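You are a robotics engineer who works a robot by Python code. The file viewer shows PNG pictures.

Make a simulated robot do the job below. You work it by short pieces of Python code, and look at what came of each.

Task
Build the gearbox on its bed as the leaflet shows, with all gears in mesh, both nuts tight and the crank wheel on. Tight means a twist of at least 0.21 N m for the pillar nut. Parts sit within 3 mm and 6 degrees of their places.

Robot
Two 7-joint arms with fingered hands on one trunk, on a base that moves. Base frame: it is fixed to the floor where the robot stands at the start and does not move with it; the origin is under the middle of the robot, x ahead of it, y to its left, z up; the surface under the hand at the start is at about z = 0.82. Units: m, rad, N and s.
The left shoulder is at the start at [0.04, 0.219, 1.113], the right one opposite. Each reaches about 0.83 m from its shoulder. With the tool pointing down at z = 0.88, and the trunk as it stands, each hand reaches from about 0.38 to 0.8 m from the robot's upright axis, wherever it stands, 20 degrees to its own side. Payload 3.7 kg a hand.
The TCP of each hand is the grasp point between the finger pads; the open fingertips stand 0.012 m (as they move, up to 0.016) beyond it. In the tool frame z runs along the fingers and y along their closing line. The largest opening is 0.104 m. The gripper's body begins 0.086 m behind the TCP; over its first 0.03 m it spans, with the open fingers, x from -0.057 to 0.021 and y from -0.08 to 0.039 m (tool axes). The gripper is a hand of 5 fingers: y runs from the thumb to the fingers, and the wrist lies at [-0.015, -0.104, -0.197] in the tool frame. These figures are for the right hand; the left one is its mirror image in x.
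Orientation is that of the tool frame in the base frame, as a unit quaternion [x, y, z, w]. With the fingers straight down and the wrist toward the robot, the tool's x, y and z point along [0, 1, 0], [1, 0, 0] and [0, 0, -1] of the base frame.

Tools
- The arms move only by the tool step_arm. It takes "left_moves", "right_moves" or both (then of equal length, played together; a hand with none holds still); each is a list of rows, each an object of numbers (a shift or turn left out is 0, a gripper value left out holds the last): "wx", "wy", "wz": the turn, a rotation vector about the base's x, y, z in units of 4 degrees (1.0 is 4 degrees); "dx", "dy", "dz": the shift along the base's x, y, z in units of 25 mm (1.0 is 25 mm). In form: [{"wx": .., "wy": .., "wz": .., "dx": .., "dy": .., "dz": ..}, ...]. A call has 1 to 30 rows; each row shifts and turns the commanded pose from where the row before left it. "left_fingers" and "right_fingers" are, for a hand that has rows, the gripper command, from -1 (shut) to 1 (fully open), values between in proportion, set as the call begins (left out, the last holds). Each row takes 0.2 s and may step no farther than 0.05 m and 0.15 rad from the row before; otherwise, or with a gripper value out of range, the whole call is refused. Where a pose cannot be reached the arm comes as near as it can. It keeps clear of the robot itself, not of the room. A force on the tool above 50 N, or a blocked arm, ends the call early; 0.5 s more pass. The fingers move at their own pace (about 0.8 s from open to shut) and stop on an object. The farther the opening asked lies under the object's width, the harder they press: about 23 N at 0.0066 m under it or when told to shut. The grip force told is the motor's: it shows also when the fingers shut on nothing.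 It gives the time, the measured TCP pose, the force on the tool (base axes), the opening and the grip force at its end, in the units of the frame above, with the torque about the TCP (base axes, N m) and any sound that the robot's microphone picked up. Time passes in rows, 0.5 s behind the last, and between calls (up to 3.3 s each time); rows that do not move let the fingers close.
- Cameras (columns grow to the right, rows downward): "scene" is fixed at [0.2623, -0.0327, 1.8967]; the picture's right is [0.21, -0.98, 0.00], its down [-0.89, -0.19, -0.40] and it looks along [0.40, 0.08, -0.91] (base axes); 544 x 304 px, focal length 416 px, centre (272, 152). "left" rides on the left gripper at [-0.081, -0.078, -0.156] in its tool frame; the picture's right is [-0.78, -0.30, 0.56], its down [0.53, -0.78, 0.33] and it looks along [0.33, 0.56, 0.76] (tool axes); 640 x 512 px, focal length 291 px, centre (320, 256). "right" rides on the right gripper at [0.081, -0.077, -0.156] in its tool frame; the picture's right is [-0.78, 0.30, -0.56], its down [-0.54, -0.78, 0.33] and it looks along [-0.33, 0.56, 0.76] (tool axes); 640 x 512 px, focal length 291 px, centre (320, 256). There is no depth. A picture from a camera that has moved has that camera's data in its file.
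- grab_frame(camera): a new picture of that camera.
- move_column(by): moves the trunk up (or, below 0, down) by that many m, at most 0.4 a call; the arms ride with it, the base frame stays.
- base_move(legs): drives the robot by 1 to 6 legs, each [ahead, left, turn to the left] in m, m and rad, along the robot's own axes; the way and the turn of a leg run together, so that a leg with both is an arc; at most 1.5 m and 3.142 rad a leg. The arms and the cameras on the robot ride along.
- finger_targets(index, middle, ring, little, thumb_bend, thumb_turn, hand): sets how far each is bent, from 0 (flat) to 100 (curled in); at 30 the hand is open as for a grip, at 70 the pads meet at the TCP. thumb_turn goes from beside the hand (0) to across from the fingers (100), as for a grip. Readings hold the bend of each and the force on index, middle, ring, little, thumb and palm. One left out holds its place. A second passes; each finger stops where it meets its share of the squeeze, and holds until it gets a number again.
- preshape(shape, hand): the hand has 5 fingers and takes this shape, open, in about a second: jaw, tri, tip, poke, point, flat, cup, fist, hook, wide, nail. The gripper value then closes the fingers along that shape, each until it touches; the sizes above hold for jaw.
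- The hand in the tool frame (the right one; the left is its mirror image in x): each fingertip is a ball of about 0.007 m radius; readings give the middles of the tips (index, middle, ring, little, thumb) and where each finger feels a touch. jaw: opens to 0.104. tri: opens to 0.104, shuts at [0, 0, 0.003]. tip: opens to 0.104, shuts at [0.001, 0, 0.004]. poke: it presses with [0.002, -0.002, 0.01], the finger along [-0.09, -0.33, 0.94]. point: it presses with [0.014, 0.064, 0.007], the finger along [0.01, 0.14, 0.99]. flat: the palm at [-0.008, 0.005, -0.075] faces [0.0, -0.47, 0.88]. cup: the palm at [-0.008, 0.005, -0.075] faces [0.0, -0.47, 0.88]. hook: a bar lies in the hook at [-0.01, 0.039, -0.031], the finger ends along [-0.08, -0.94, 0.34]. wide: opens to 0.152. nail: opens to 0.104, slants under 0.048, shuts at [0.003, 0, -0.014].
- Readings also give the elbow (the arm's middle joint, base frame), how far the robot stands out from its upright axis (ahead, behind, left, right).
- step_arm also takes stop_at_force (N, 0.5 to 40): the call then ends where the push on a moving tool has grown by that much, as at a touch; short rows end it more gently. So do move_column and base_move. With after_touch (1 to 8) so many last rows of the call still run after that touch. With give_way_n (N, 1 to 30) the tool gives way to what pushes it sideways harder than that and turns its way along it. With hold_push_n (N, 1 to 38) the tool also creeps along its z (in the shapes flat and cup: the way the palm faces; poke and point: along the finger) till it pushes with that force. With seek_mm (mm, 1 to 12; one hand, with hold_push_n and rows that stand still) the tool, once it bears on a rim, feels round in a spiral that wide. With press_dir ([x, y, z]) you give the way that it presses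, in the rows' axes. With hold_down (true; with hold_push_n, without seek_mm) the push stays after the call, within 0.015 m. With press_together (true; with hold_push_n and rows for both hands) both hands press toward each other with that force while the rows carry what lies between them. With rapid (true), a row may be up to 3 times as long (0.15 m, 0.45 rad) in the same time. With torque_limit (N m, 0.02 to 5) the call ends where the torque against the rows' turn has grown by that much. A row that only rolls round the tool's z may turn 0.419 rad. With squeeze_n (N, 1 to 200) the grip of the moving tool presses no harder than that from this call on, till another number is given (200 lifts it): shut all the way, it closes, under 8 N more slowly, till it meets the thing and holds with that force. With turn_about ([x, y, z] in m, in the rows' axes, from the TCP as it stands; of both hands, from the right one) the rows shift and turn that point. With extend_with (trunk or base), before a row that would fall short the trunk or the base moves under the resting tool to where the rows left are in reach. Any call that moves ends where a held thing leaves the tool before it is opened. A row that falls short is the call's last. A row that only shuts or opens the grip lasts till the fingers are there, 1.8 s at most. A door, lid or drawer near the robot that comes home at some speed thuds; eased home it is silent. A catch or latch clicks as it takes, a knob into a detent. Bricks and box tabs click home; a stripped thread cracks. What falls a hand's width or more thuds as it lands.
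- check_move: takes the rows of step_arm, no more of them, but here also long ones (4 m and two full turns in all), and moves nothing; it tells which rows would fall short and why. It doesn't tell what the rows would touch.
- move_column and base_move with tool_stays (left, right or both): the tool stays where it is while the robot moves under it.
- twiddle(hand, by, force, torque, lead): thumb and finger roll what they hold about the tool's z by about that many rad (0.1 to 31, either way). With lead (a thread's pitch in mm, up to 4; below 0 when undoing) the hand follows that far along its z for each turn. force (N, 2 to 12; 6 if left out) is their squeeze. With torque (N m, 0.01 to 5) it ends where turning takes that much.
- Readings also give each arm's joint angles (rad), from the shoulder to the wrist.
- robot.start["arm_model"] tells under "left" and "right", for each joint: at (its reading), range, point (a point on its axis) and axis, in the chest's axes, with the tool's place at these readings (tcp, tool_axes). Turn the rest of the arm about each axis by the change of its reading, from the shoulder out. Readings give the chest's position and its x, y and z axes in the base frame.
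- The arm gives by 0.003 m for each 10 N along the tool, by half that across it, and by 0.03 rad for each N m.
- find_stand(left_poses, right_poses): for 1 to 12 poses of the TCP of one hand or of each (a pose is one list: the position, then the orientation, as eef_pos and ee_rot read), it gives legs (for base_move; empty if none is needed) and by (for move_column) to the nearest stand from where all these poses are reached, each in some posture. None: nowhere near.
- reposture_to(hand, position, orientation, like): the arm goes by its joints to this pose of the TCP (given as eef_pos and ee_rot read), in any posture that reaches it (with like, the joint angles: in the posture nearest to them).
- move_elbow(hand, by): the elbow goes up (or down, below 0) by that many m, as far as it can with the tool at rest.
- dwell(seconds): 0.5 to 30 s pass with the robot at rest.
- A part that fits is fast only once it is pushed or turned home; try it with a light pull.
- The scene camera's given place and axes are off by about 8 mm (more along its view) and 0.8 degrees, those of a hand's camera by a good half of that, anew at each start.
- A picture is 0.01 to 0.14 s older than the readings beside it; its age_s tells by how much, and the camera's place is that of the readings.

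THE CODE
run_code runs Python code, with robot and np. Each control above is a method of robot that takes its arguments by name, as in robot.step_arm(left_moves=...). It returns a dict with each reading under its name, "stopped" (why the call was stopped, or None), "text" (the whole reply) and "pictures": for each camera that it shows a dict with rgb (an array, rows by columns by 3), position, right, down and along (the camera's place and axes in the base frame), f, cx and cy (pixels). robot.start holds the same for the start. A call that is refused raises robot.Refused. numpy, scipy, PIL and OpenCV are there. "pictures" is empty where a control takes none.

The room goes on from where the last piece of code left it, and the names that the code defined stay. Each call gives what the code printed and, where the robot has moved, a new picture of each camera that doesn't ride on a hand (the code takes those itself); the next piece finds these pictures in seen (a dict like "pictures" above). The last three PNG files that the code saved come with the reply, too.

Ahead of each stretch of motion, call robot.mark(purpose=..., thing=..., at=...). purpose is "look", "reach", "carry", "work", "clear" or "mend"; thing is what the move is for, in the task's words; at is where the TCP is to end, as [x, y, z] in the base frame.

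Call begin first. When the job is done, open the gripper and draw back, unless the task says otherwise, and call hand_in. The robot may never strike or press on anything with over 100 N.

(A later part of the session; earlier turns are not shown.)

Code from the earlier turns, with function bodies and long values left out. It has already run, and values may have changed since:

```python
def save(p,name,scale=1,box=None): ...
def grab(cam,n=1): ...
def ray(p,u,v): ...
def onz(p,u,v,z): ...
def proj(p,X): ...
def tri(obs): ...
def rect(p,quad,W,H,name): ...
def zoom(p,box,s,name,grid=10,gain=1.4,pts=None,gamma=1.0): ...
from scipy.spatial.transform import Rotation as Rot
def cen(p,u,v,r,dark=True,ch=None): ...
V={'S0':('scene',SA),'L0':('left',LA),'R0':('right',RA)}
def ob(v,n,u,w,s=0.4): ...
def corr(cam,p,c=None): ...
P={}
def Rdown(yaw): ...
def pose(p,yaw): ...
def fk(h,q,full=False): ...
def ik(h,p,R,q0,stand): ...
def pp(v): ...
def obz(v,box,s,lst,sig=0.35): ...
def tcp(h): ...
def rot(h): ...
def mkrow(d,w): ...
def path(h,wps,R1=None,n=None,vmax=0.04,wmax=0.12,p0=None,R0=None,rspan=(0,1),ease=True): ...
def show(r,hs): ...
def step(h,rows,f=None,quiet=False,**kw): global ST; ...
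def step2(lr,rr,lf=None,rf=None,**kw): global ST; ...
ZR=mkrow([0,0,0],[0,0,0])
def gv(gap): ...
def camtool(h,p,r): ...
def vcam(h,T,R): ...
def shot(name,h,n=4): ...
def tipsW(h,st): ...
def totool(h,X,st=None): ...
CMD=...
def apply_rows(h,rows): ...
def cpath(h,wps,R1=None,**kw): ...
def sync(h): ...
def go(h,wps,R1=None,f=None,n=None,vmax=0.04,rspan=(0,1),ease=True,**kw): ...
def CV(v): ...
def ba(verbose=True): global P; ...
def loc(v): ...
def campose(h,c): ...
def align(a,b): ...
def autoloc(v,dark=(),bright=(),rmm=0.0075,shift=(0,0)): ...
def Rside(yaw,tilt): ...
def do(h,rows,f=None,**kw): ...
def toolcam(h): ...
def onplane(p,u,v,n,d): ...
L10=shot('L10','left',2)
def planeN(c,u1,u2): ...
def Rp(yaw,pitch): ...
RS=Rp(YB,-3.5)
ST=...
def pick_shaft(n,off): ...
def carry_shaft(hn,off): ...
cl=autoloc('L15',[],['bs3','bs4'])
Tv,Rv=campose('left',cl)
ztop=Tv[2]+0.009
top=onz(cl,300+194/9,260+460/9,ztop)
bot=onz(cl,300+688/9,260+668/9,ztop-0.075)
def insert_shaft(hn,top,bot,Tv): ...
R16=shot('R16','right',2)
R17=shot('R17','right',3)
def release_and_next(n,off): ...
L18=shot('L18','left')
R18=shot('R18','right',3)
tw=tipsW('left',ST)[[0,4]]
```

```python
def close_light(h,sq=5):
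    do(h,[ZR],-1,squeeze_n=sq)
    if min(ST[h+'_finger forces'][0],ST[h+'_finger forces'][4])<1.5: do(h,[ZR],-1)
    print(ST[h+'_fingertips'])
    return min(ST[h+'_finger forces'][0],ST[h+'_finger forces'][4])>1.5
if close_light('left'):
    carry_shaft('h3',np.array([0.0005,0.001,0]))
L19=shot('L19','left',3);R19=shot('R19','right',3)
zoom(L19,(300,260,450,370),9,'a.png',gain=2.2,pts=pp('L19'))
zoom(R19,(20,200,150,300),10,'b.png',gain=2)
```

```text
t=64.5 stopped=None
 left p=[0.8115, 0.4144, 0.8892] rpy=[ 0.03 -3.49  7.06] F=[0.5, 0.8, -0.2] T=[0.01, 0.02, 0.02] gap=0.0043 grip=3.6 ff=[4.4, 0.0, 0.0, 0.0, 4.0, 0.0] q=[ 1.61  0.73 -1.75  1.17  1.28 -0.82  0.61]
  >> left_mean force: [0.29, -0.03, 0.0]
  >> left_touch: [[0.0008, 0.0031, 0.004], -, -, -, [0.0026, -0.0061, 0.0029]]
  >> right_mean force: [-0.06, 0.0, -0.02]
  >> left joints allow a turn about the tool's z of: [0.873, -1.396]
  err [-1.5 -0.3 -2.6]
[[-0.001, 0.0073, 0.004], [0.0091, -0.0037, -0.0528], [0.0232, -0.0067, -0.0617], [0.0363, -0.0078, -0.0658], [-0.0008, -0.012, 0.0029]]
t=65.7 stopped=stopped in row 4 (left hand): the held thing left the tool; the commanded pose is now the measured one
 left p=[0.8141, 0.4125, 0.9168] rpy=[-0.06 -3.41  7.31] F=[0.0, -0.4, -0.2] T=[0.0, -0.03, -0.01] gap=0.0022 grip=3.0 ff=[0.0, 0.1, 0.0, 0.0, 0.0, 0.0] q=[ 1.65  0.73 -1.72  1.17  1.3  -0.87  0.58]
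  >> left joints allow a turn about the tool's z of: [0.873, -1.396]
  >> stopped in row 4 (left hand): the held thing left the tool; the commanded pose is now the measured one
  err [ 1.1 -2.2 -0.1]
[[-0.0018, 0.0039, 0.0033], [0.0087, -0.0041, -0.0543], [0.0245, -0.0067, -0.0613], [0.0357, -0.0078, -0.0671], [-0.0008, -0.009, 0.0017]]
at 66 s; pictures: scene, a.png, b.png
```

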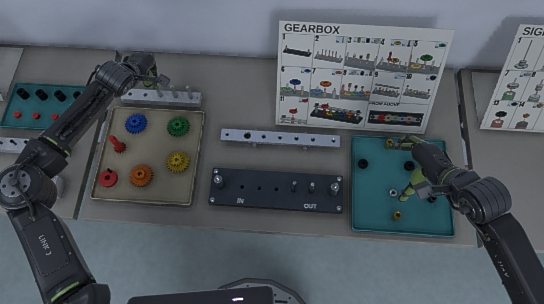

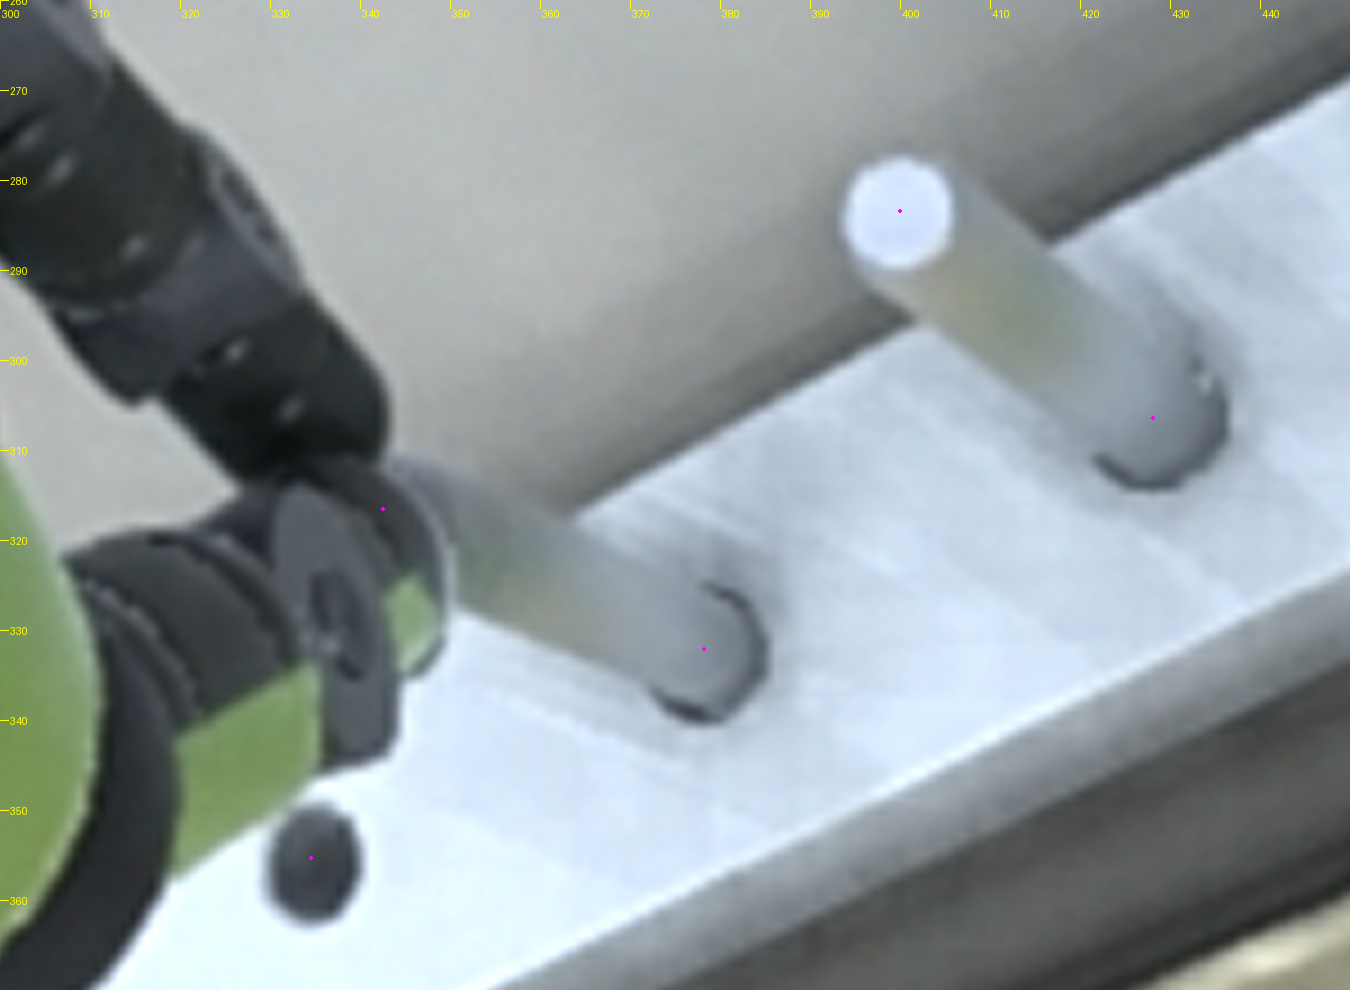

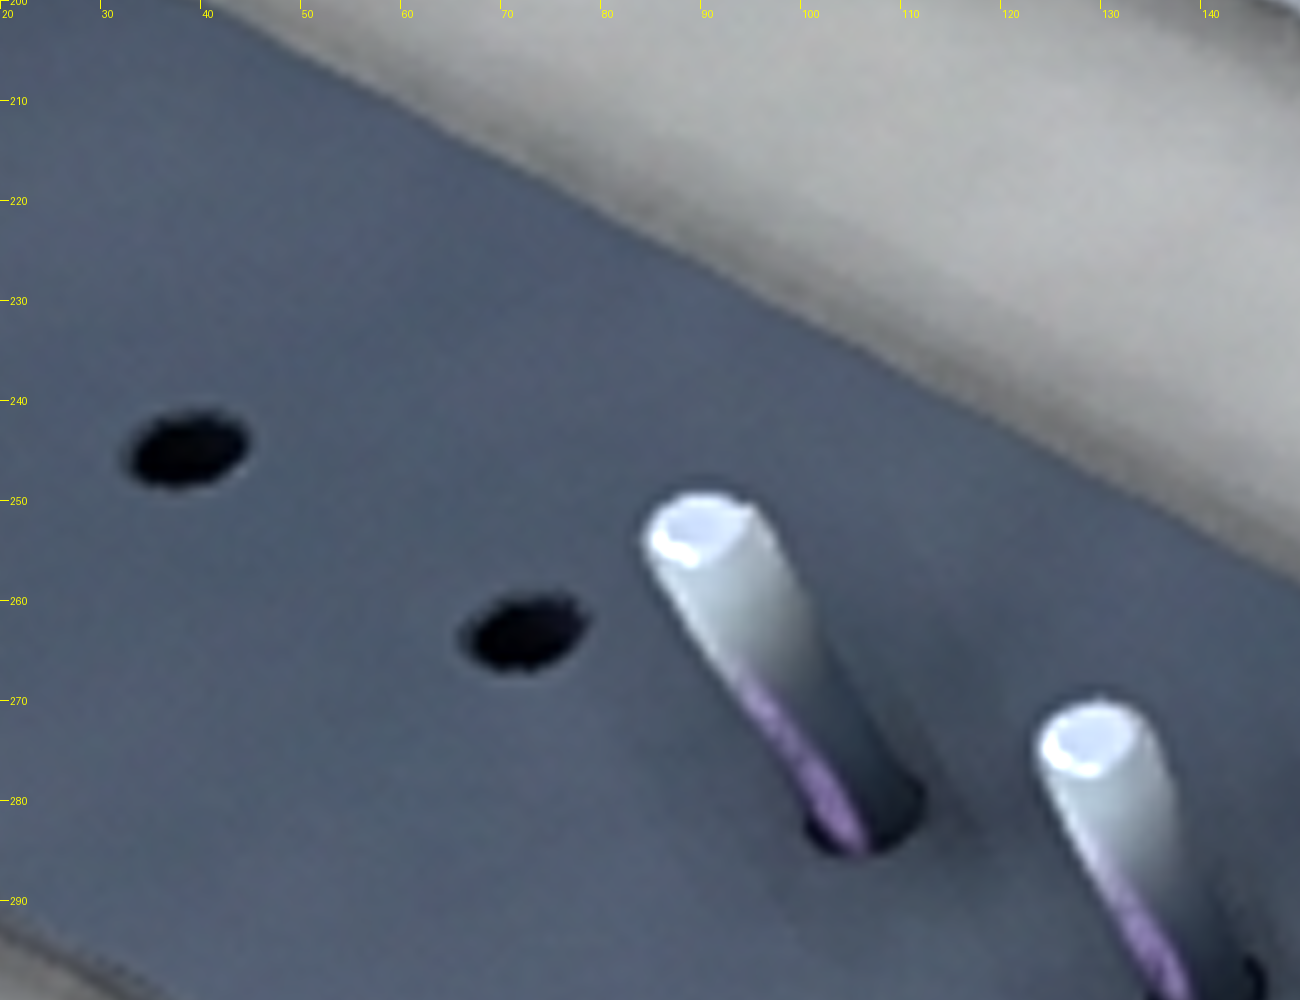

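```python
ct=toolcam('left')
for v,lst,box,s in [('L14',[('k2',518,538),('k3',895,332),('r3',656,136)],(290,250),7),('L18',[('k3',502,518),('k4',880,315),('r4',634,114),('r3',198,380)],(290,250),7),('L19',[('k2',314,863),('k3',705,655),('k4',1155,418),('r4',898,213)],(300,260),9)]:
    obz(v,box,s,lst,0.4);c=loc(v);Tv,Rv=campose('left',c);n='r2' if v=='L14' else 'r3'
    print(v,Tv.round(4),V[v][1]['st']['left_eef_pos'],(Rv*Rdown(0).inv()).as_euler('xyz',degrees=True).round(2),'top in tool',Rv.inv().apply(P[n]-Tv).round(4),'hole',Rv.inv().apply(P['k'+n[1]]-Tv).round(4))
for v in ['L3','L4']:
    Tv,Rv=campose('left',CV(v));print(v,Tv.round(4),Rv.inv().apply(P['r1']-Tv).round(4))
for u,v in [(321.6,311.1),(321,307.3),(318.3,304.3)]: print(onplane(ct,u,v,np.array([0,0,1.]),-0.009).round(4))
print('index ball',onplane(ct,290+302/7,250+360/7,np.array([0,0,1.]),0.0038),'thumb',onplane(ct,290+345/7,250+572/7,np.array([0,0,1.]),0.003))
print(CMD['left'][0])
```

```text
L14 loc [ 0.9  0.3  0.6  1.2  0.8 -0.7] res {'k2': 0.2, 'k3': 0.3, 'r3': 0.4}
L14 [0.8071 0.4587 0.8912] [0.8076, 0.4589, 0.8901] [-0.07 -3.36  6.99] top in tool [ 0.0007  0.0013 -0.0086] hole [ 0.0003 -0.0021  0.0462]
L18 loc [ 0.3  1.1  0.3 -0.4 -0.6 -0.6] res {'k3': 0.3, 'k4': 0.2, 'r4': 0.2, 'r3': 0.4}
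L18 [0.8108 0.4137 0.8892] [0.8115, 0.4143, 0.8893] [ 0.02 -3.3   7.14] top in tool [ 0.0007  0.0034 -0.0105] hole [0.0005 0.0001 0.0443]
L19 loc [ 0.2 -0.   0.1  1.2 -0.7  1.9] res {'k2': 0.2, 'k3': 0.3, 'k4': 0.3, 'r4': 0.3}
L19 [0.8118 0.4133 0.9175] [0.8141, 0.4125, 0.9168] [ 0.04 -3.38  6.92] top in tool [0.0013 0.0008 0.0178] hole [ 0.001  -0.0026  0.0725]
L3 [0.8007 0.5063 0.8894] [-0.0024  0.0011 -0.0106]
L4 [0.8014 0.5043 0.8897] [-0.0002  0.0007 -0.0102]
[ 0.0007 -0.0007 -0.009 ]
[ 0.0003  0.0017 -0.009 ]
[ 0.0014  0.0044 -0.009 ]
index ball [-0.00268411  0.00735418  0.0038    ] thumb [-0.00000601 -0.0127849   0.003     ]
[0.81300457 0.41473295 0.91690713]
at 66 s; pictures: none, as the robot has not moved
```

```python
OFFR=np.array([0.0030,0.0020,0.0])
T=P['r3']+OFFR+[0,0,-0.008]
robot.mark(purpose='mend',thing='shaft',at=T.tolist())
do('left',[ZR],gv(0.022),squeeze_n=9,quiet=True)
go('left',[[T[0],T[1],T[2]+0.012],T],RS,n=3)
ok=close_light('left',6)
L20=shot('L20','left',3)
zoom(L20,(290,250,480,400),7,'a.png',pts=pp('L20'),gain=1.7)
```

```text
t=68.1 stopped=None
 left p=[0.8151, 0.4152, 0.8906] rpy=[ 0.11 -3.42  7.14] F=[0.7, 0.1, -0.4] T=[0.01, -0.02, 0.01] gap=0.0207 grip=0.0 ff=[0.0, 0.0, 0.0, 0.1, 0.0, 0.1] q=[ 1.6   0.72 -1.72  1.15  1.28 -0.83  0.58]
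  >> left joints allow a turn about the tool's z of: [0.873, -1.396]
  err [-1.4 -1.5 -1.2]
t=69.4 stopped=None
 left p=[0.8148, 0.4156, 0.8916] rpy=[ 0.27 -3.43  7.13] F=[0.3, 0.5, 0.7] T=[0.01, 0.01, 0.02] gap=0.0043 grip=6.5 ff=[6.2, 0.1, 0.0, 0.1, 6.1, 0.0] q=[ 1.6   0.72 -1.72  1.15  1.27 -0.83  0.59]
  >> left_mean force: [-0.02, 0.09, 0.19]
  >> left_touch: [[-0.0016, 0.0048, 0.0038], -, -, -, [0.001, -0.005, 0.0031]]
  >> right_mean force: [0.05, -0.11, 0.27]
  >> left joints allow a turn about the tool's z of: [0.873, -1.396]
  err [-1.7 -1.1 -0.2]
[[-0.0006, 0.0091, 0.0039], [0.0099, -0.0027, -0.0513], [0.0245, -0.0071, -0.0593], [0.0357, -0.0078, -0.0654], [-0.0003, -0.0104, 0.0031]]
at 69 s; pictures: scene, a.png
```

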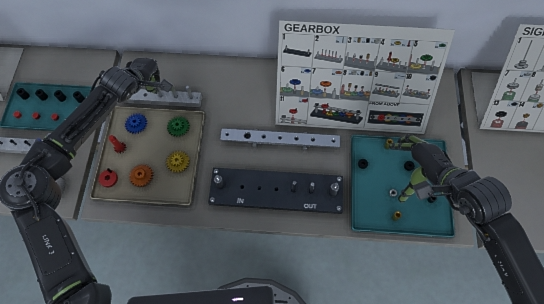

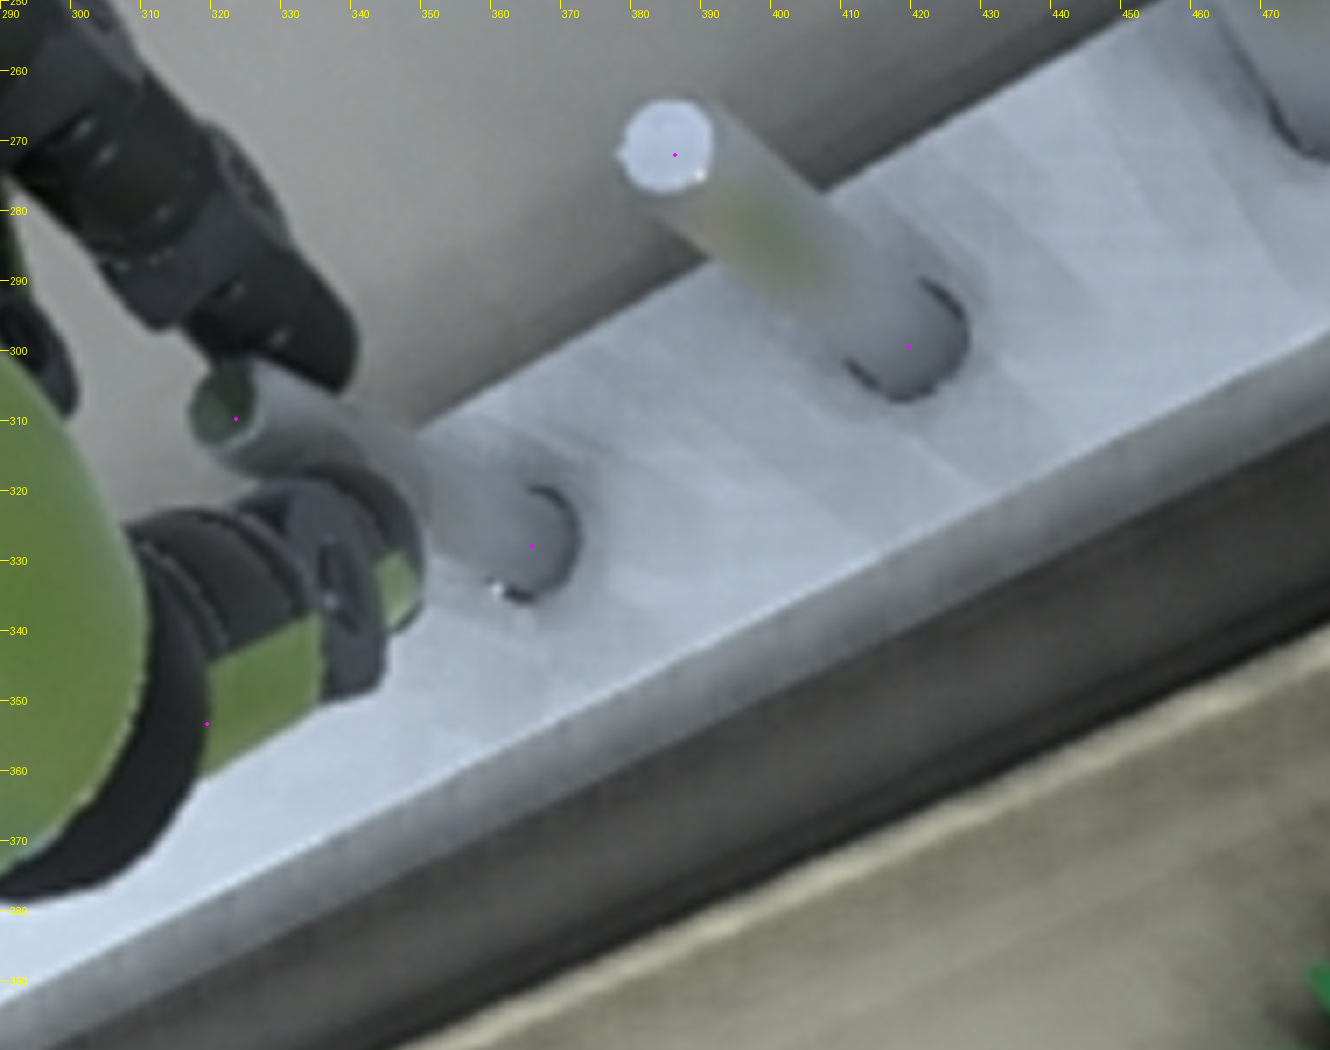

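```python
def carry_shaft(hn,off):
    h=P[hn];c=CMD['left'][0].copy()
    T=np.array([h[0],h[1],0.917])+off
    rows=[mkrow([0,0,d],[0,0,0]) for d in [0.004,0.007,0.009,0.012]]
    rows+=path('left',[c+[-0.008,-0.003,0.06],c+[-0.04,-0.03,0.095],T+[0.045,0.12,0.085],T+[0.006,0.015,0.04],T],RS,p0=c+[0,0,0.032],R0=CMD['left'][1],vmax=0.042)
    robot.mark(purpose='carry',thing='shaft',at=T.tolist())
    do('left',rows);print(ST['left_fingertips'])
carry_shaft('h3',np.array([0.0005,0.001,0]))
L21=shot('L21','left',3);R21=shot('R21','right',3)
zoom(L21,(300,260,450,370),9,'a.png',gain=2.2,pts=pp('L21'))
zoom(R21,(20,200,150,300),10,'b.png',gain=2)
```

```text
t=74.3 stopped=None
 left p=[0.5984, 0.0299, 0.9166] rpy=[ 0.03 -3.49  7.06] F=[0.3, -0.5, -0.6] T=[-0.04, -0.02, 0.01] gap=0.0025 grip=6.0 ff=[6.2, 0.1, 0.0, 0.0, 6.3, 0.1] q=[ 1.78  0.13 -1.77  1.98  1.01 -1.54  1.91]
  >> left_touch: [[-0.0013, 0.004, 0.0037], -, -, -, [0.0002, -0.0054, 0.0039]]
  >> left joints allow a turn about the tool's z of: [4.189, -1.571]
  err [-1.4 -1.5 -0.4]
[[-0.0011, 0.0085, 0.0049], [0.0091, -0.0016, -0.0588], [0.0252, -0.0046, -0.0651], [0.0371, -0.0048, -0.071], [-0.0003, -0.0104, 0.0031]]
at 74 s; pictures: scene, a.png, b.png
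```

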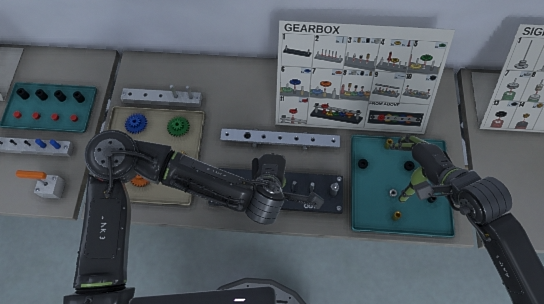

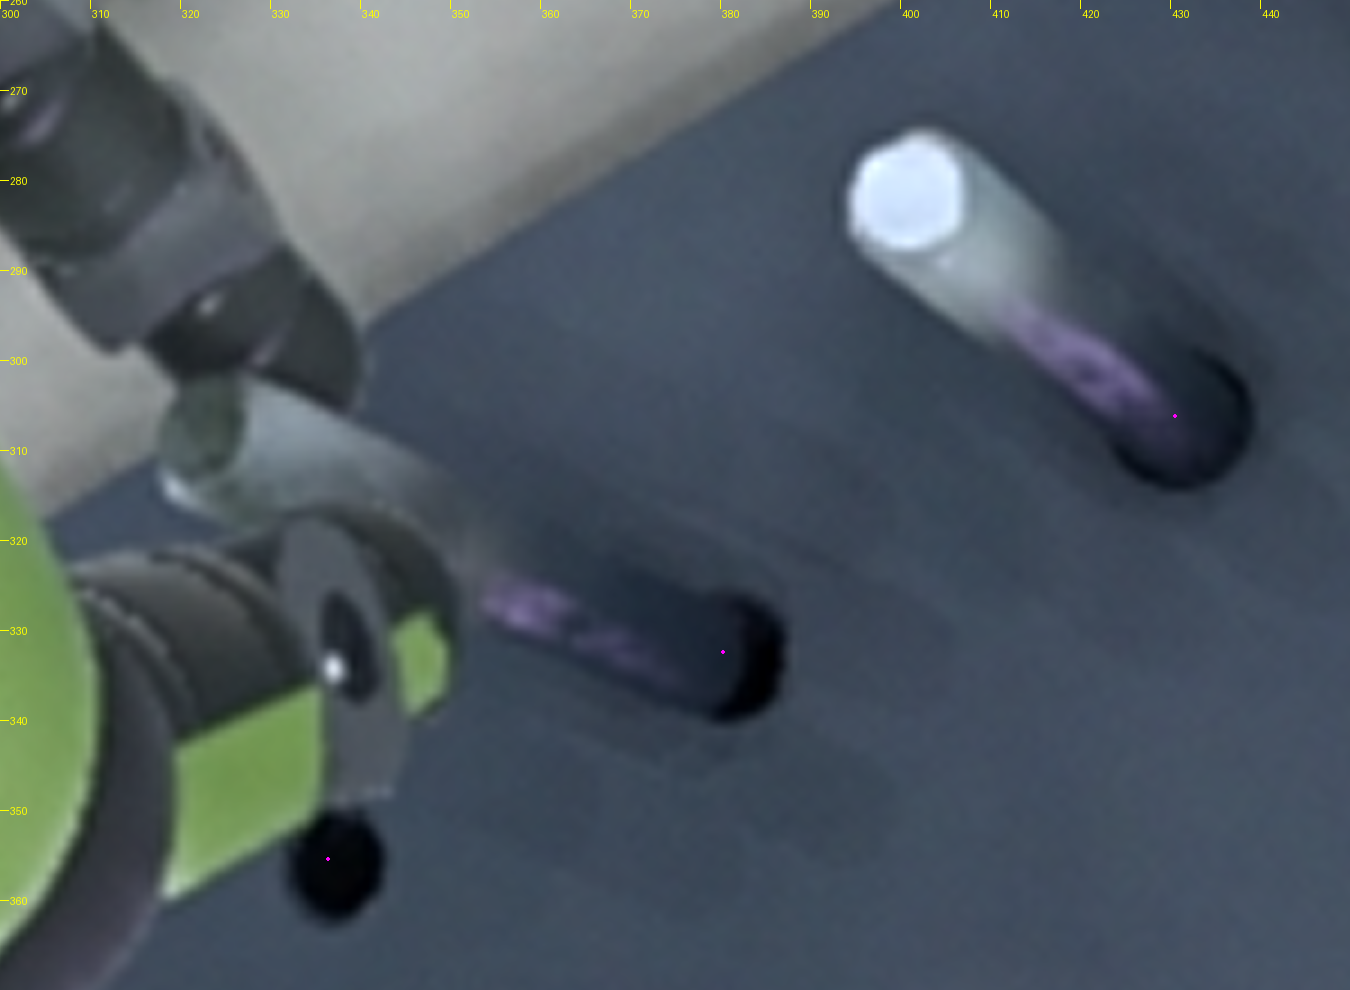

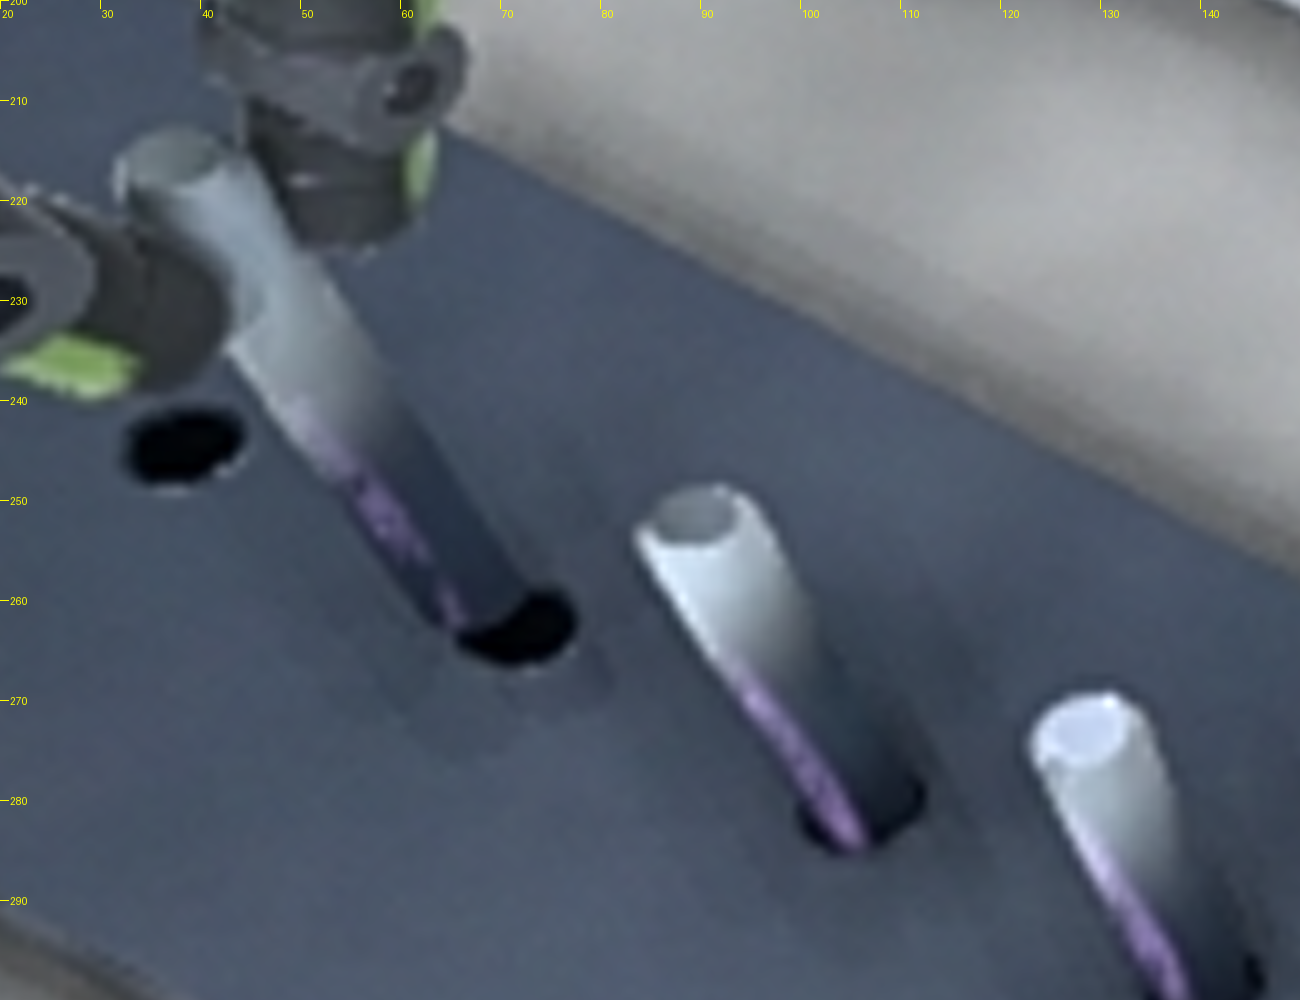

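```python
obz('L21',(300,260),9,[('h3',726,657),('h4',1180,417),('h2',335,864)],0.4)
cl=autoloc('L21',[],['bs4']);Tv,Rv=campose('left',cl);print(Tv,CMD['left'][0])
ztop=Tv[2]+0.008
top=onz(cl,300+204/9,260+424/9,ztop);bot=onz(cl,300+694/9,260+658/9,ztop-0.075);print(top,bot,P['h3'])
def insert_shaft(hn,top,bot,Tv):
    dR=Rot.from_rotvec(align(bot-top,np.array([0,0,-1.])).as_rotvec()*0.8);print('tilt',np.degrees(dR.as_rotvec()).round(1))
    Tn=P[hn]+[0,0,0.003]-dR.apply(bot-Tv)+(CMD['left'][0]-Tv)
    rows=cpath('left',[Tn],dR*CMD['left'][1],n=2,ease=False)+[mkrow([0,0,-0.004],[0,0,0])]*6
    robot.mark(purpose='work',thing='shaft',at=(Tn+[0,0,-0.02]).tolist())
    do('left',rows,stop_at_force=2.5);s=(Tn[2]-0.003-CMD['left'][0][2]);print('sunk',round(s,4));return s
if insert_shaft('h3',top,bot,Tv)>0.013:
    release_and_next('r4',OFFR)
L22=shot('L22','left');R22=shot('R22','right',3)
zoom(L22,(290,250,480,400),7,'a.png',pts=pp('L22'),gain=1.7)
zoom(R22,(20,200,150,300),8,'b.png',gain=2)
```

```text
Traceback (most recent call last):
  File "code49", line 3, in <module>
    cl=autoloc('L21',[],['bs4']);Tv,Rv=campose('left',cl);print(Tv,CMD['left'][0])
  File "code26", line 8, in autoloc
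    ob(v,n,*cen(p,u[0],u[1],rp,dk),0.3)
            ~~~^^^^^^^^^^^^^^^^^^^
  File "code5", line 8, in cen
    yy,xx=np.mgrid[y0:y1,x0:x1];a=g[y0:y1,x0:x1]*(-1 if dark else 1)
          ~~~~~~~~^^^^^^^^^^^^^
ValueError: negative dimensions are not allowed
at 74 s; pictures: none, as the robot has not moved
```

```python
cl=loc('L21');Tv,Rv=campose('left',cl);print(Tv,CMD['left'][0])
ztop=Tv[2]+0.008
top=onz(cl,300+204/9,260+424/9,ztop);bot=onz(cl,300+694/9,260+658/9,ztop-0.075);print(top,bot,P['h3'])
def insert_shaft(hn,top,bot,Tv):
    dR=Rot.from_rotvec(align(bot-top,np.array([0,0,-1.])).as_rotvec()*0.8);print('tilt',np.degrees(dR.as_rotvec()).round(1))
    Tn=P[hn]+[0,0,0.003]-dR.apply(bot-Tv)+(CMD['left'][0]-Tv)
    rows=cpath('left',[Tn],dR*CMD['left'][1],n=2,ease=False)+[mkrow([0,0,-0.004],[0,0,0])]*6
    robot.mark(purpose='work',thing='shaft',at=(Tn+[0,0,-0.02]).tolist())
    do('left',rows,stop_at_force=2.5);s=(Tn[2]-0.003-CMD['left'][0][2]);print('sunk',round(s,4));return s
if insert_shaft('h3',top,bot,Tv)>0.013:
    release_and_next('r4',OFFR)
L22=shot('L22','left');R22=shot('R22','right',3)
zoom(L22,(290,250,480,400),7,'a.png',pts=pp('L22'),gain=1.7)
zoom(R22,(20,200,150,300),8,'b.png',gain=2)
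```

```text
L21 loc [-0.2 -0.1  0.1  0.8 -0.5  1.2] res {'h3': 0.3, 'h4': 0.2, 'h2': 0.3}
[0.59818666 0.03041739 0.91613178] [0.59982758 0.03143908 0.917     ]
[0.59951071 0.03033383 0.92413178] [0.59767835 0.03058479 0.84913178] [0.59932758 0.03043908 0.84138124]
tilt [-0.2 -1.1 -0. ]
t=76.7 stopped=stopped in row 8 (left hand): the force on the tool changed by as much as was asked; the commanded pose now lies on the row's line, as far along as the tool got
 left p=[0.5995, 0.0283, 0.8915] rpy=[-0.2  -4.46  7.15] F=[-0.2, -0.2, 1.0] T=[0.0, -0.02, -0.01] gap=0.0029 grip=6.4 ff=[6.7, 0.0, 0.0, 0.0, 6.6, 0.0] q=[ 1.74  0.11 -1.83  1.98  0.94 -1.52  1.96]
  >> left_touch: [[-0.0008, 0.0038, 0.0039], -, -, -, [0.0003, -0.0047, 0.003]]
  >> left joints allow a turn about the tool's z of: [1.222, -1.396]
  >> stopped in row 8 (left hand): the force on the tool changed by as much as was asked; the commanded pose now lies on the row's line, as far along as the tool got
  err [-0.7 -3.2  0.1]
sunk 0.0178
t=82.2 stopped=None
 left p=[0.8222, 0.3703, 0.8902] rpy=[-0.14 -3.64  7.06] F=[0.1, 0.2, 0.5] T=[0.03, 0.02, 0.02] gap=0.0201 grip=0.1 ff=[0.0, 0.1, 0.1, 0.1, 0.1, 0.1] q=[ 1.63  0.65 -1.8   1.19  1.24 -0.83  0.73]
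  >> left joints allow a turn about the tool's z of: [1.047, -1.396]
  err [ 0.3 -1.8 -1.9]
at 82 s; pictures: scene, a.png, b.png
```

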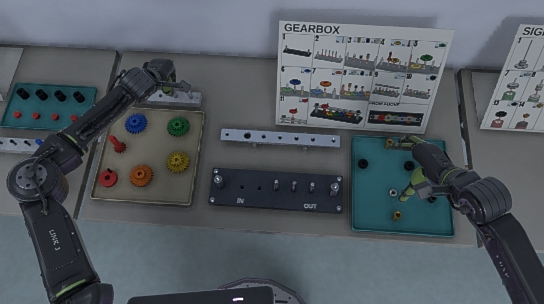

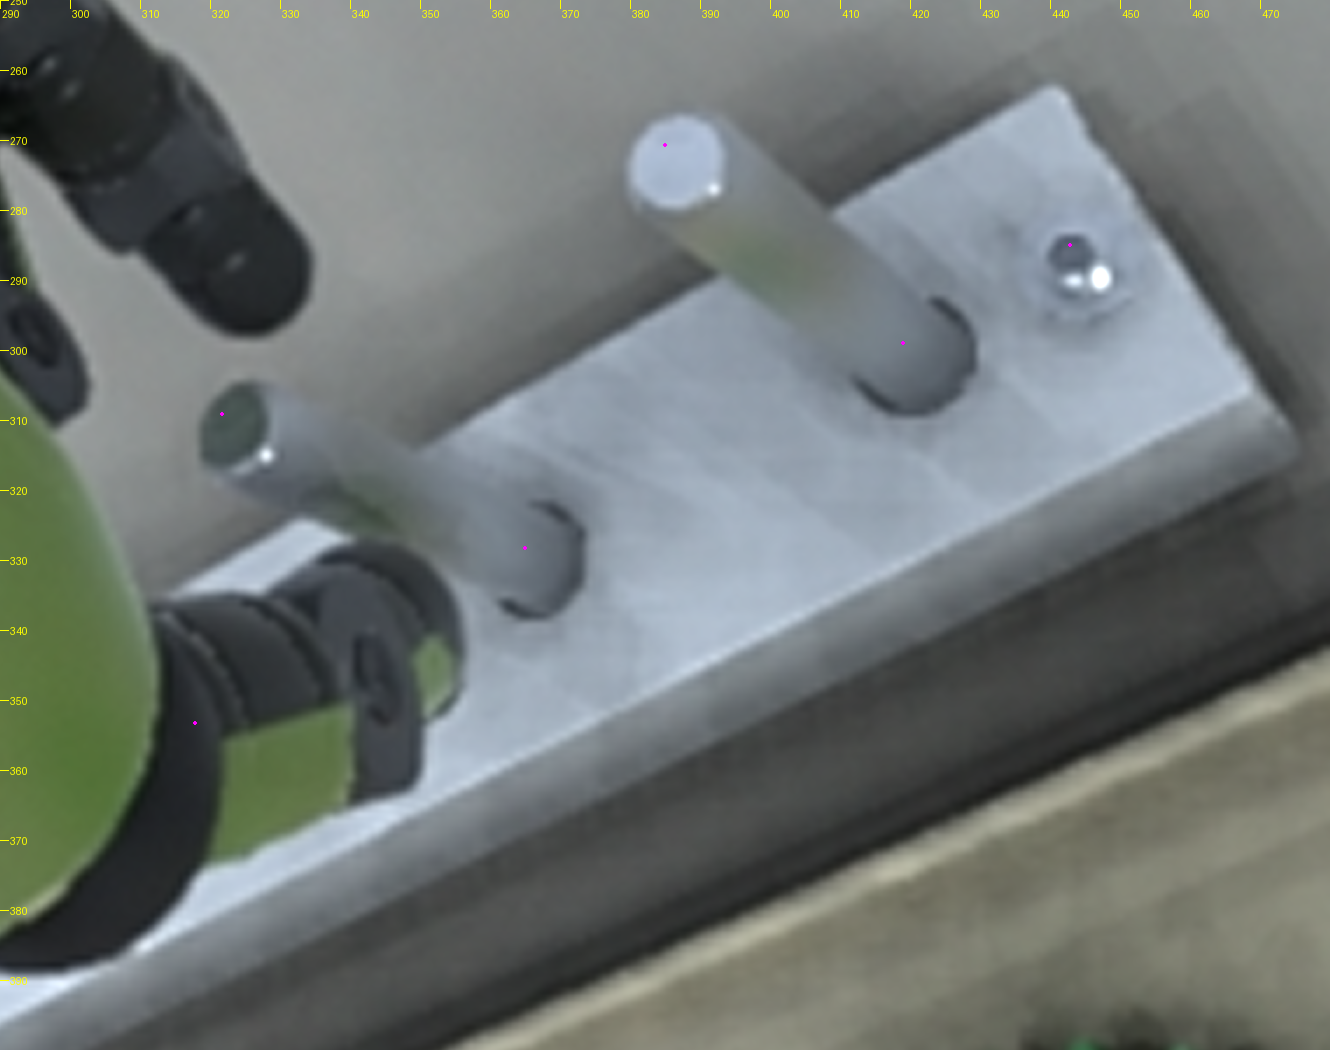

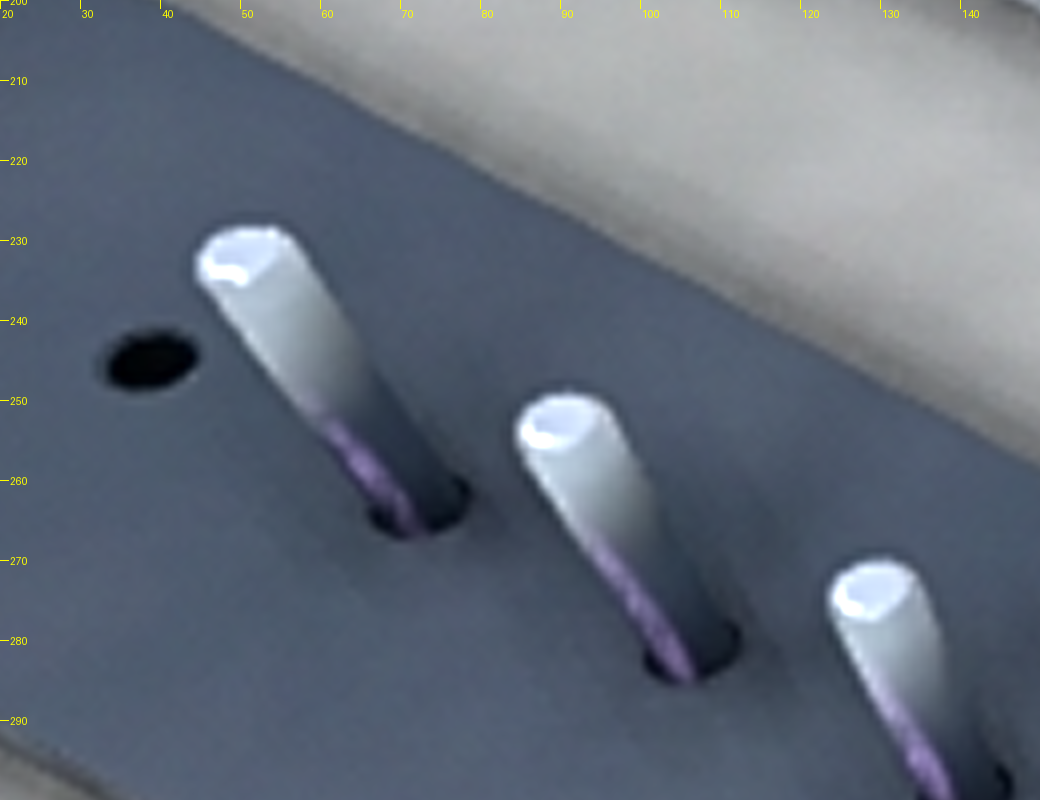

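```python
if close_light('left',6):
    carry_shaft('h2',np.array([0.001,0.001,0]))
L23=shot('L23','left',3)
zoom(L23,(300,260,450,370),9,'a.png',gain=2.2,pts=pp('L23'))
```

```text
t=83.5 stopped=None
 left p=[0.8221, 0.3706, 0.8901] rpy=[-0.14 -3.64  7.06] F=[0.3, -0.1, 0.9] T=[0.0, -0.01, 0.02] gap=0.0029 grip=5.5 ff=[6.3, 0.0, 0.1, 0.1, 6.3, 0.1] q=[ 1.63  0.65 -1.8   1.19  1.23 -0.83  0.73]
  >> left_mean force: [0.04, -0.18, 0.22]
  >> left_touch: [[-0.0012, 0.0026, 0.0041], -, -, -, [-0.0005, -0.0065, 0.0024]]
  >> right_mean force: [-0.19, 0.09, -0.06]
  >> left joints allow a turn about the tool's z of: [1.047, -1.396]
  err [ 0.2 -1.5 -2. ]
[[0.0002, 0.0073, 0.0052], [0.0078, -0.0036, -0.0523], [0.0251, -0.0075, -0.059], [0.0362, -0.0066, -0.066], [0.0, -0.0119, 0.0032]]
t=88.0 stopped=None
 left p=[0.5931, 0.0735, 0.9181] rpy=[-0.05 -3.41  7.14] F=[-0.8, -0.1, -1.1] T=[-0.02, -0.03, -0.01] gap=0.0021 grip=6.3 ff=[7.2, 0.0, 0.1, 0.0, 7.1, 0.1] q=[ 1.81  0.26 -1.81  2.1   1.   -1.51  1.9 ]
  >> left_touch: [[-0.0015, 0.0028, 0.0037], -, -, -, [-0.0007, -0.0066, 0.0042]]
  >> left joints allow a turn about the tool's z of: [4.363, -1.396]
  err [-1.7 -2.8  1.1]
[[0.0002, 0.0073, 0.0052], [0.008, -0.0028, -0.0593], [0.025, -0.0047, -0.0653], [0.0368, -0.0064, -0.0708], [0.0, -0.0119, 0.0032]]
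at 88 s; pictures: scene, a.png
```

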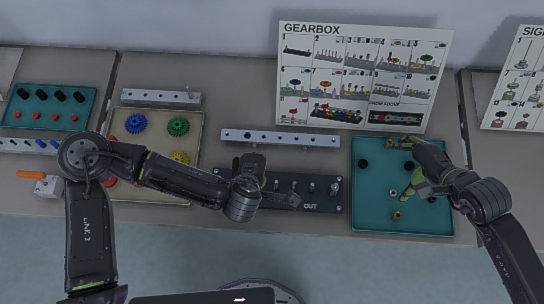

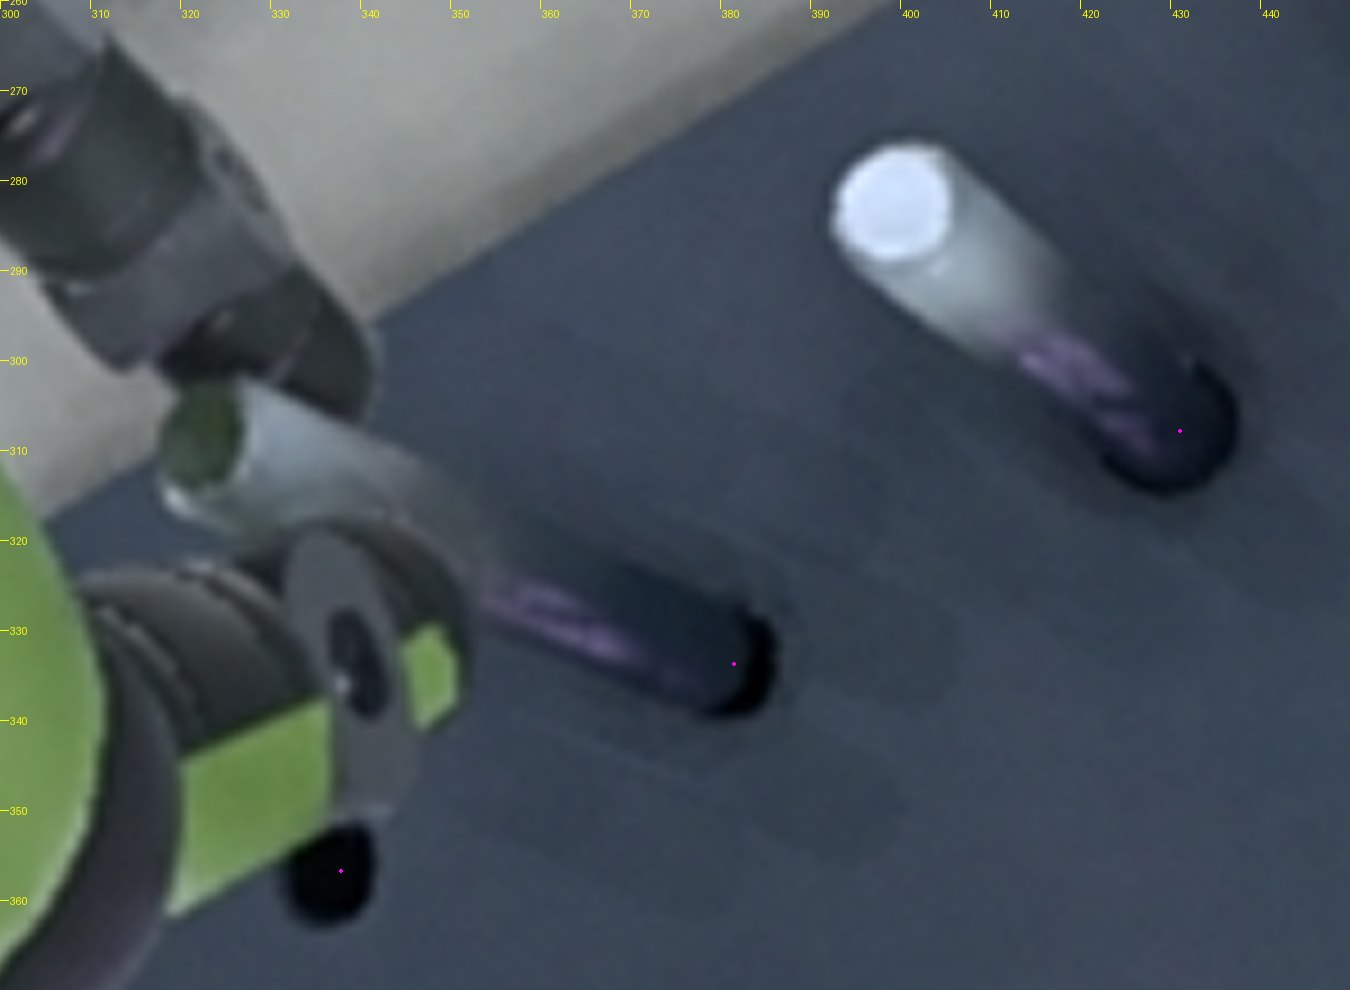

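```python
obz('L23',(300,260),9,[('h2',718,660),('h3',1166,423),('h1',327,870)],0.4)
cl=loc('L23');Tv,Rv=campose('left',cl);print(Tv,CMD['left'][0])
ztop=Tv[2]+0.009
top=onz(cl,300+203/9,260+436/9,ztop);bot=onz(cl,300+692/9,260+658/9,ztop-0.075);print(top,bot,P['h2'])
if insert_shaft('h2',top,bot,Tv)>0.013:
    release_and_next('r5',OFFR-[0.0007,0.0003,0])
L24=shot('L24','left')
zoom(L24,(290,250,480,400),7,'a.png',pts=pp('L24'),gain=1.7)
```

```text
L23 loc [0.9 0.4 0.3 0.  2.1 0.8] res {'h2': 0.1, 'h3': 0.3, 'h1': 0.3}
[0.59230431 0.07378478 0.9177081 ] [0.59479849 0.07629011 0.917     ]
[0.59233467 0.07333906 0.9267081 ] [0.59143947 0.07369285 0.8517081 ] [0.59379849 0.07529011 0.8414066 ]
tilt [-0.2 -0.5 -0. ]
t=90.3 stopped=stopped in row 8 (left hand): the force on the tool changed by as much as was asked; the commanded pose now lies on the row's line, as far along as the tool got
 left p=[0.597, 0.075, 0.8908] rpy=[-0.49 -3.95  7.07] F=[0.3, 0.4, 0.7] T=[-0.01, 0.02, 0.0] gap=0.0006 grip=6.1 ff=[6.8, 0.0, 0.1, 0.0, 6.7, 0.1] q=[ 1.77  0.26 -1.87  2.09  0.92 -1.48  1.94]
  >> left_touch: [[-0.001, 0.0034, 0.0055], -, -, -, [-0.0006, -0.006, 0.0036]]
  >> left joints allow a turn about the tool's z of: [1.222, -1.396]
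  >> stopped in row 8 (left hand): the force on the tool changed by as much as was asked; the commanded pose now lies on the row's line, as far along as the tool got
  err [ 0.5 -3.1  0.1]
sunk 0.016
t=95.1 stopped=None
 left p=[0.824, 0.3263, 0.8918] rpy=[ 0.11 -3.58  6.89] F=[-0.2, 0.4, 0.2] T=[-0.01, 0.01, 0.01] gap=0.0226 grip=0.0 ff=[0.0, 0.0, 0.1, 0.0, 0.0, 0.0] q=[ 1.65  0.57 -1.83  1.22  1.18 -0.86  0.85]
  >> left joints allow a turn about the tool's z of: [1.047, -1.396]
  err [-2.6 -0.9 -0.2]
at 95 s; pictures: scene, a.png
```

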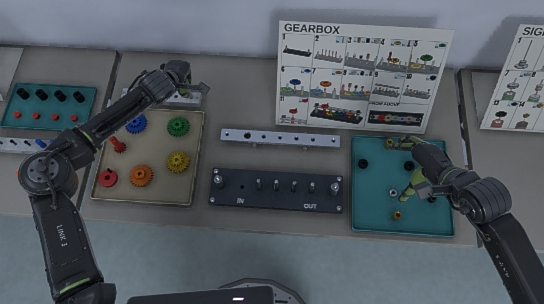

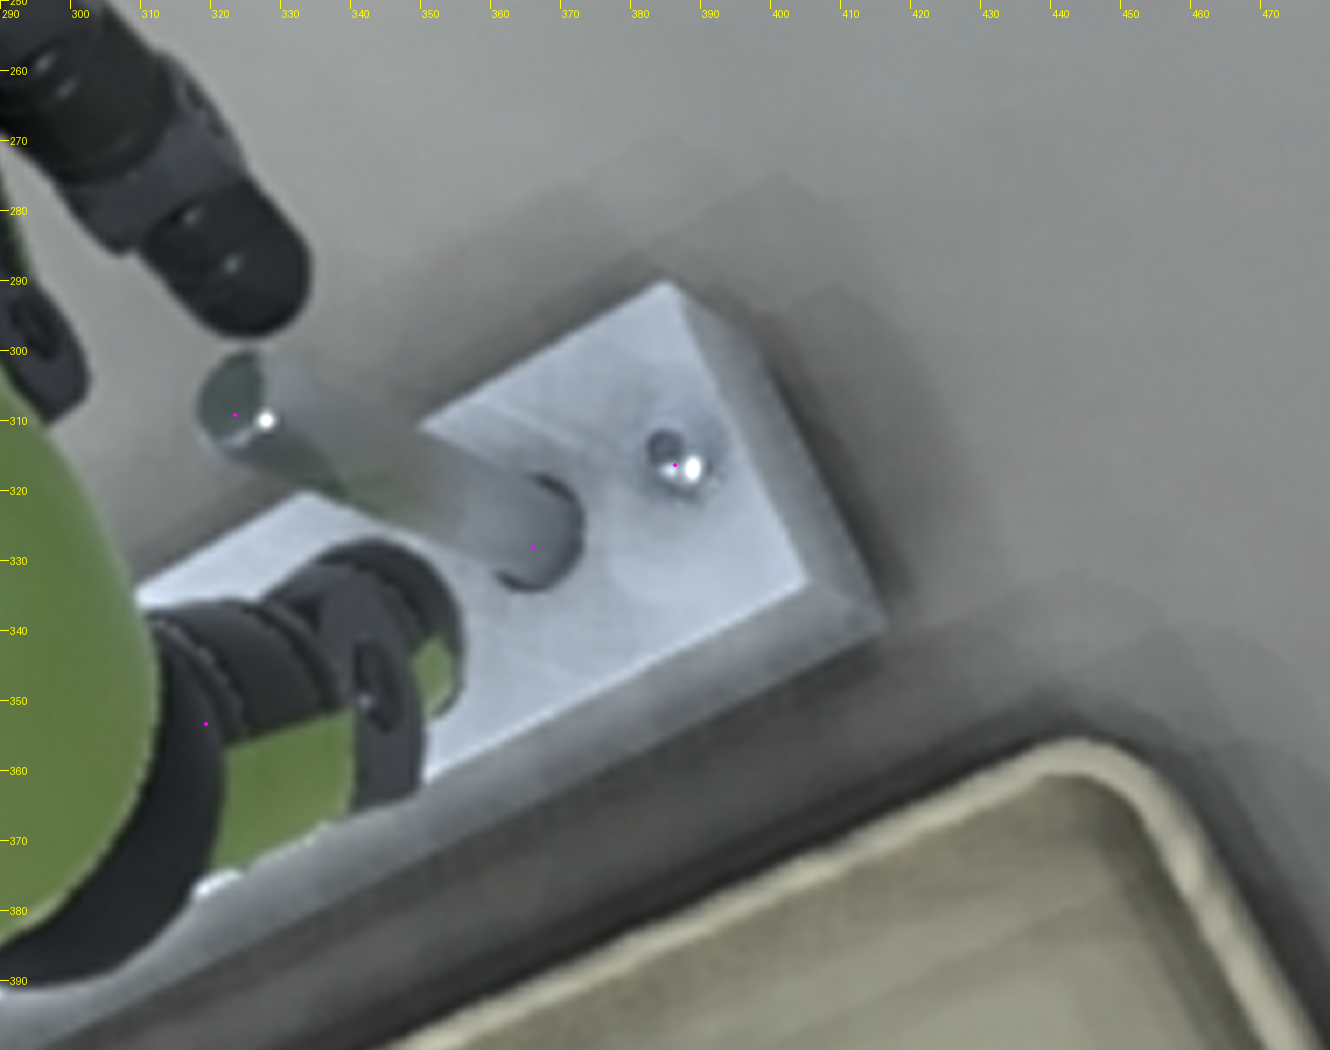

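```python
if close_light('left',6):
    carry_shaft('h1',np.array([0.002,0.002,0]))
L25=shot('L25','left',3)
zoom(L25,(300,260,450,370),9,'a.png',gain=2.2,pts=pp('L25'))
```

```text
t=96.6 stopped=None
 left p=[0.8241, 0.3261, 0.8919] rpy=[ 0.11 -3.58  6.89] F=[0.2, 0.0, 0.3] T=[-0.04, -0.02, -0.02] gap=0.0067 grip=5.8 ff=[5.7, 0.0, 0.0, 0.0, 5.7, 0.0] q=[ 1.65  0.57 -1.83  1.22  1.18 -0.86  0.86]
  >> left_mean force: [0.01, -0.07, 0.08]
  >> left_touch: [[-0.0009, 0.004, 0.0037], -, -, -, [-0.0007, -0.0068, 0.0038]]
  >> right_mean force: [0.04, -0.08, 0.32]
  >> left joints allow a turn about the tool's z of: [1.047, -1.396]
  err [-2.5 -1.1 -0.1]
[[-0.0006, 0.0087, 0.0041], [0.0086, -0.0027, -0.0523], [0.025, -0.0063, -0.0595], [0.0361, -0.0074, -0.0659], [0.0006, -0.0125, 0.0034]]
t=100.9 stopped=None
 left p=[0.5891, 0.1203, 0.9155] rpy=[ 0.11 -3.58  6.89] F=[-0.1, 0.2, -0.5] T=[0.0, 0.01, -0.02] gap=0.007 grip=5.9 ff=[5.6, 0.1, 0.0, 0.0, 5.7, 0.0] q=[ 1.83  0.42 -1.86  2.2   0.96 -1.46  1.87]
  >> left_touch: [[-0.0017, 0.0036, 0.0043], -, -, -, [0.0002, -0.0062, 0.0034]]
  >> left joints allow a turn about the tool's z of: [4.363, -1.396]
  err [-1.  -1.9 -1.5]
[[-0.0006, 0.0087, 0.0041], [0.0087, -0.0026, -0.0592], [0.025, -0.0037, -0.0666], [0.037, -0.0057, -0.07], [-0.0007, -0.0115, 0.0022]]
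at 101 s; pictures: scene, a.png
```

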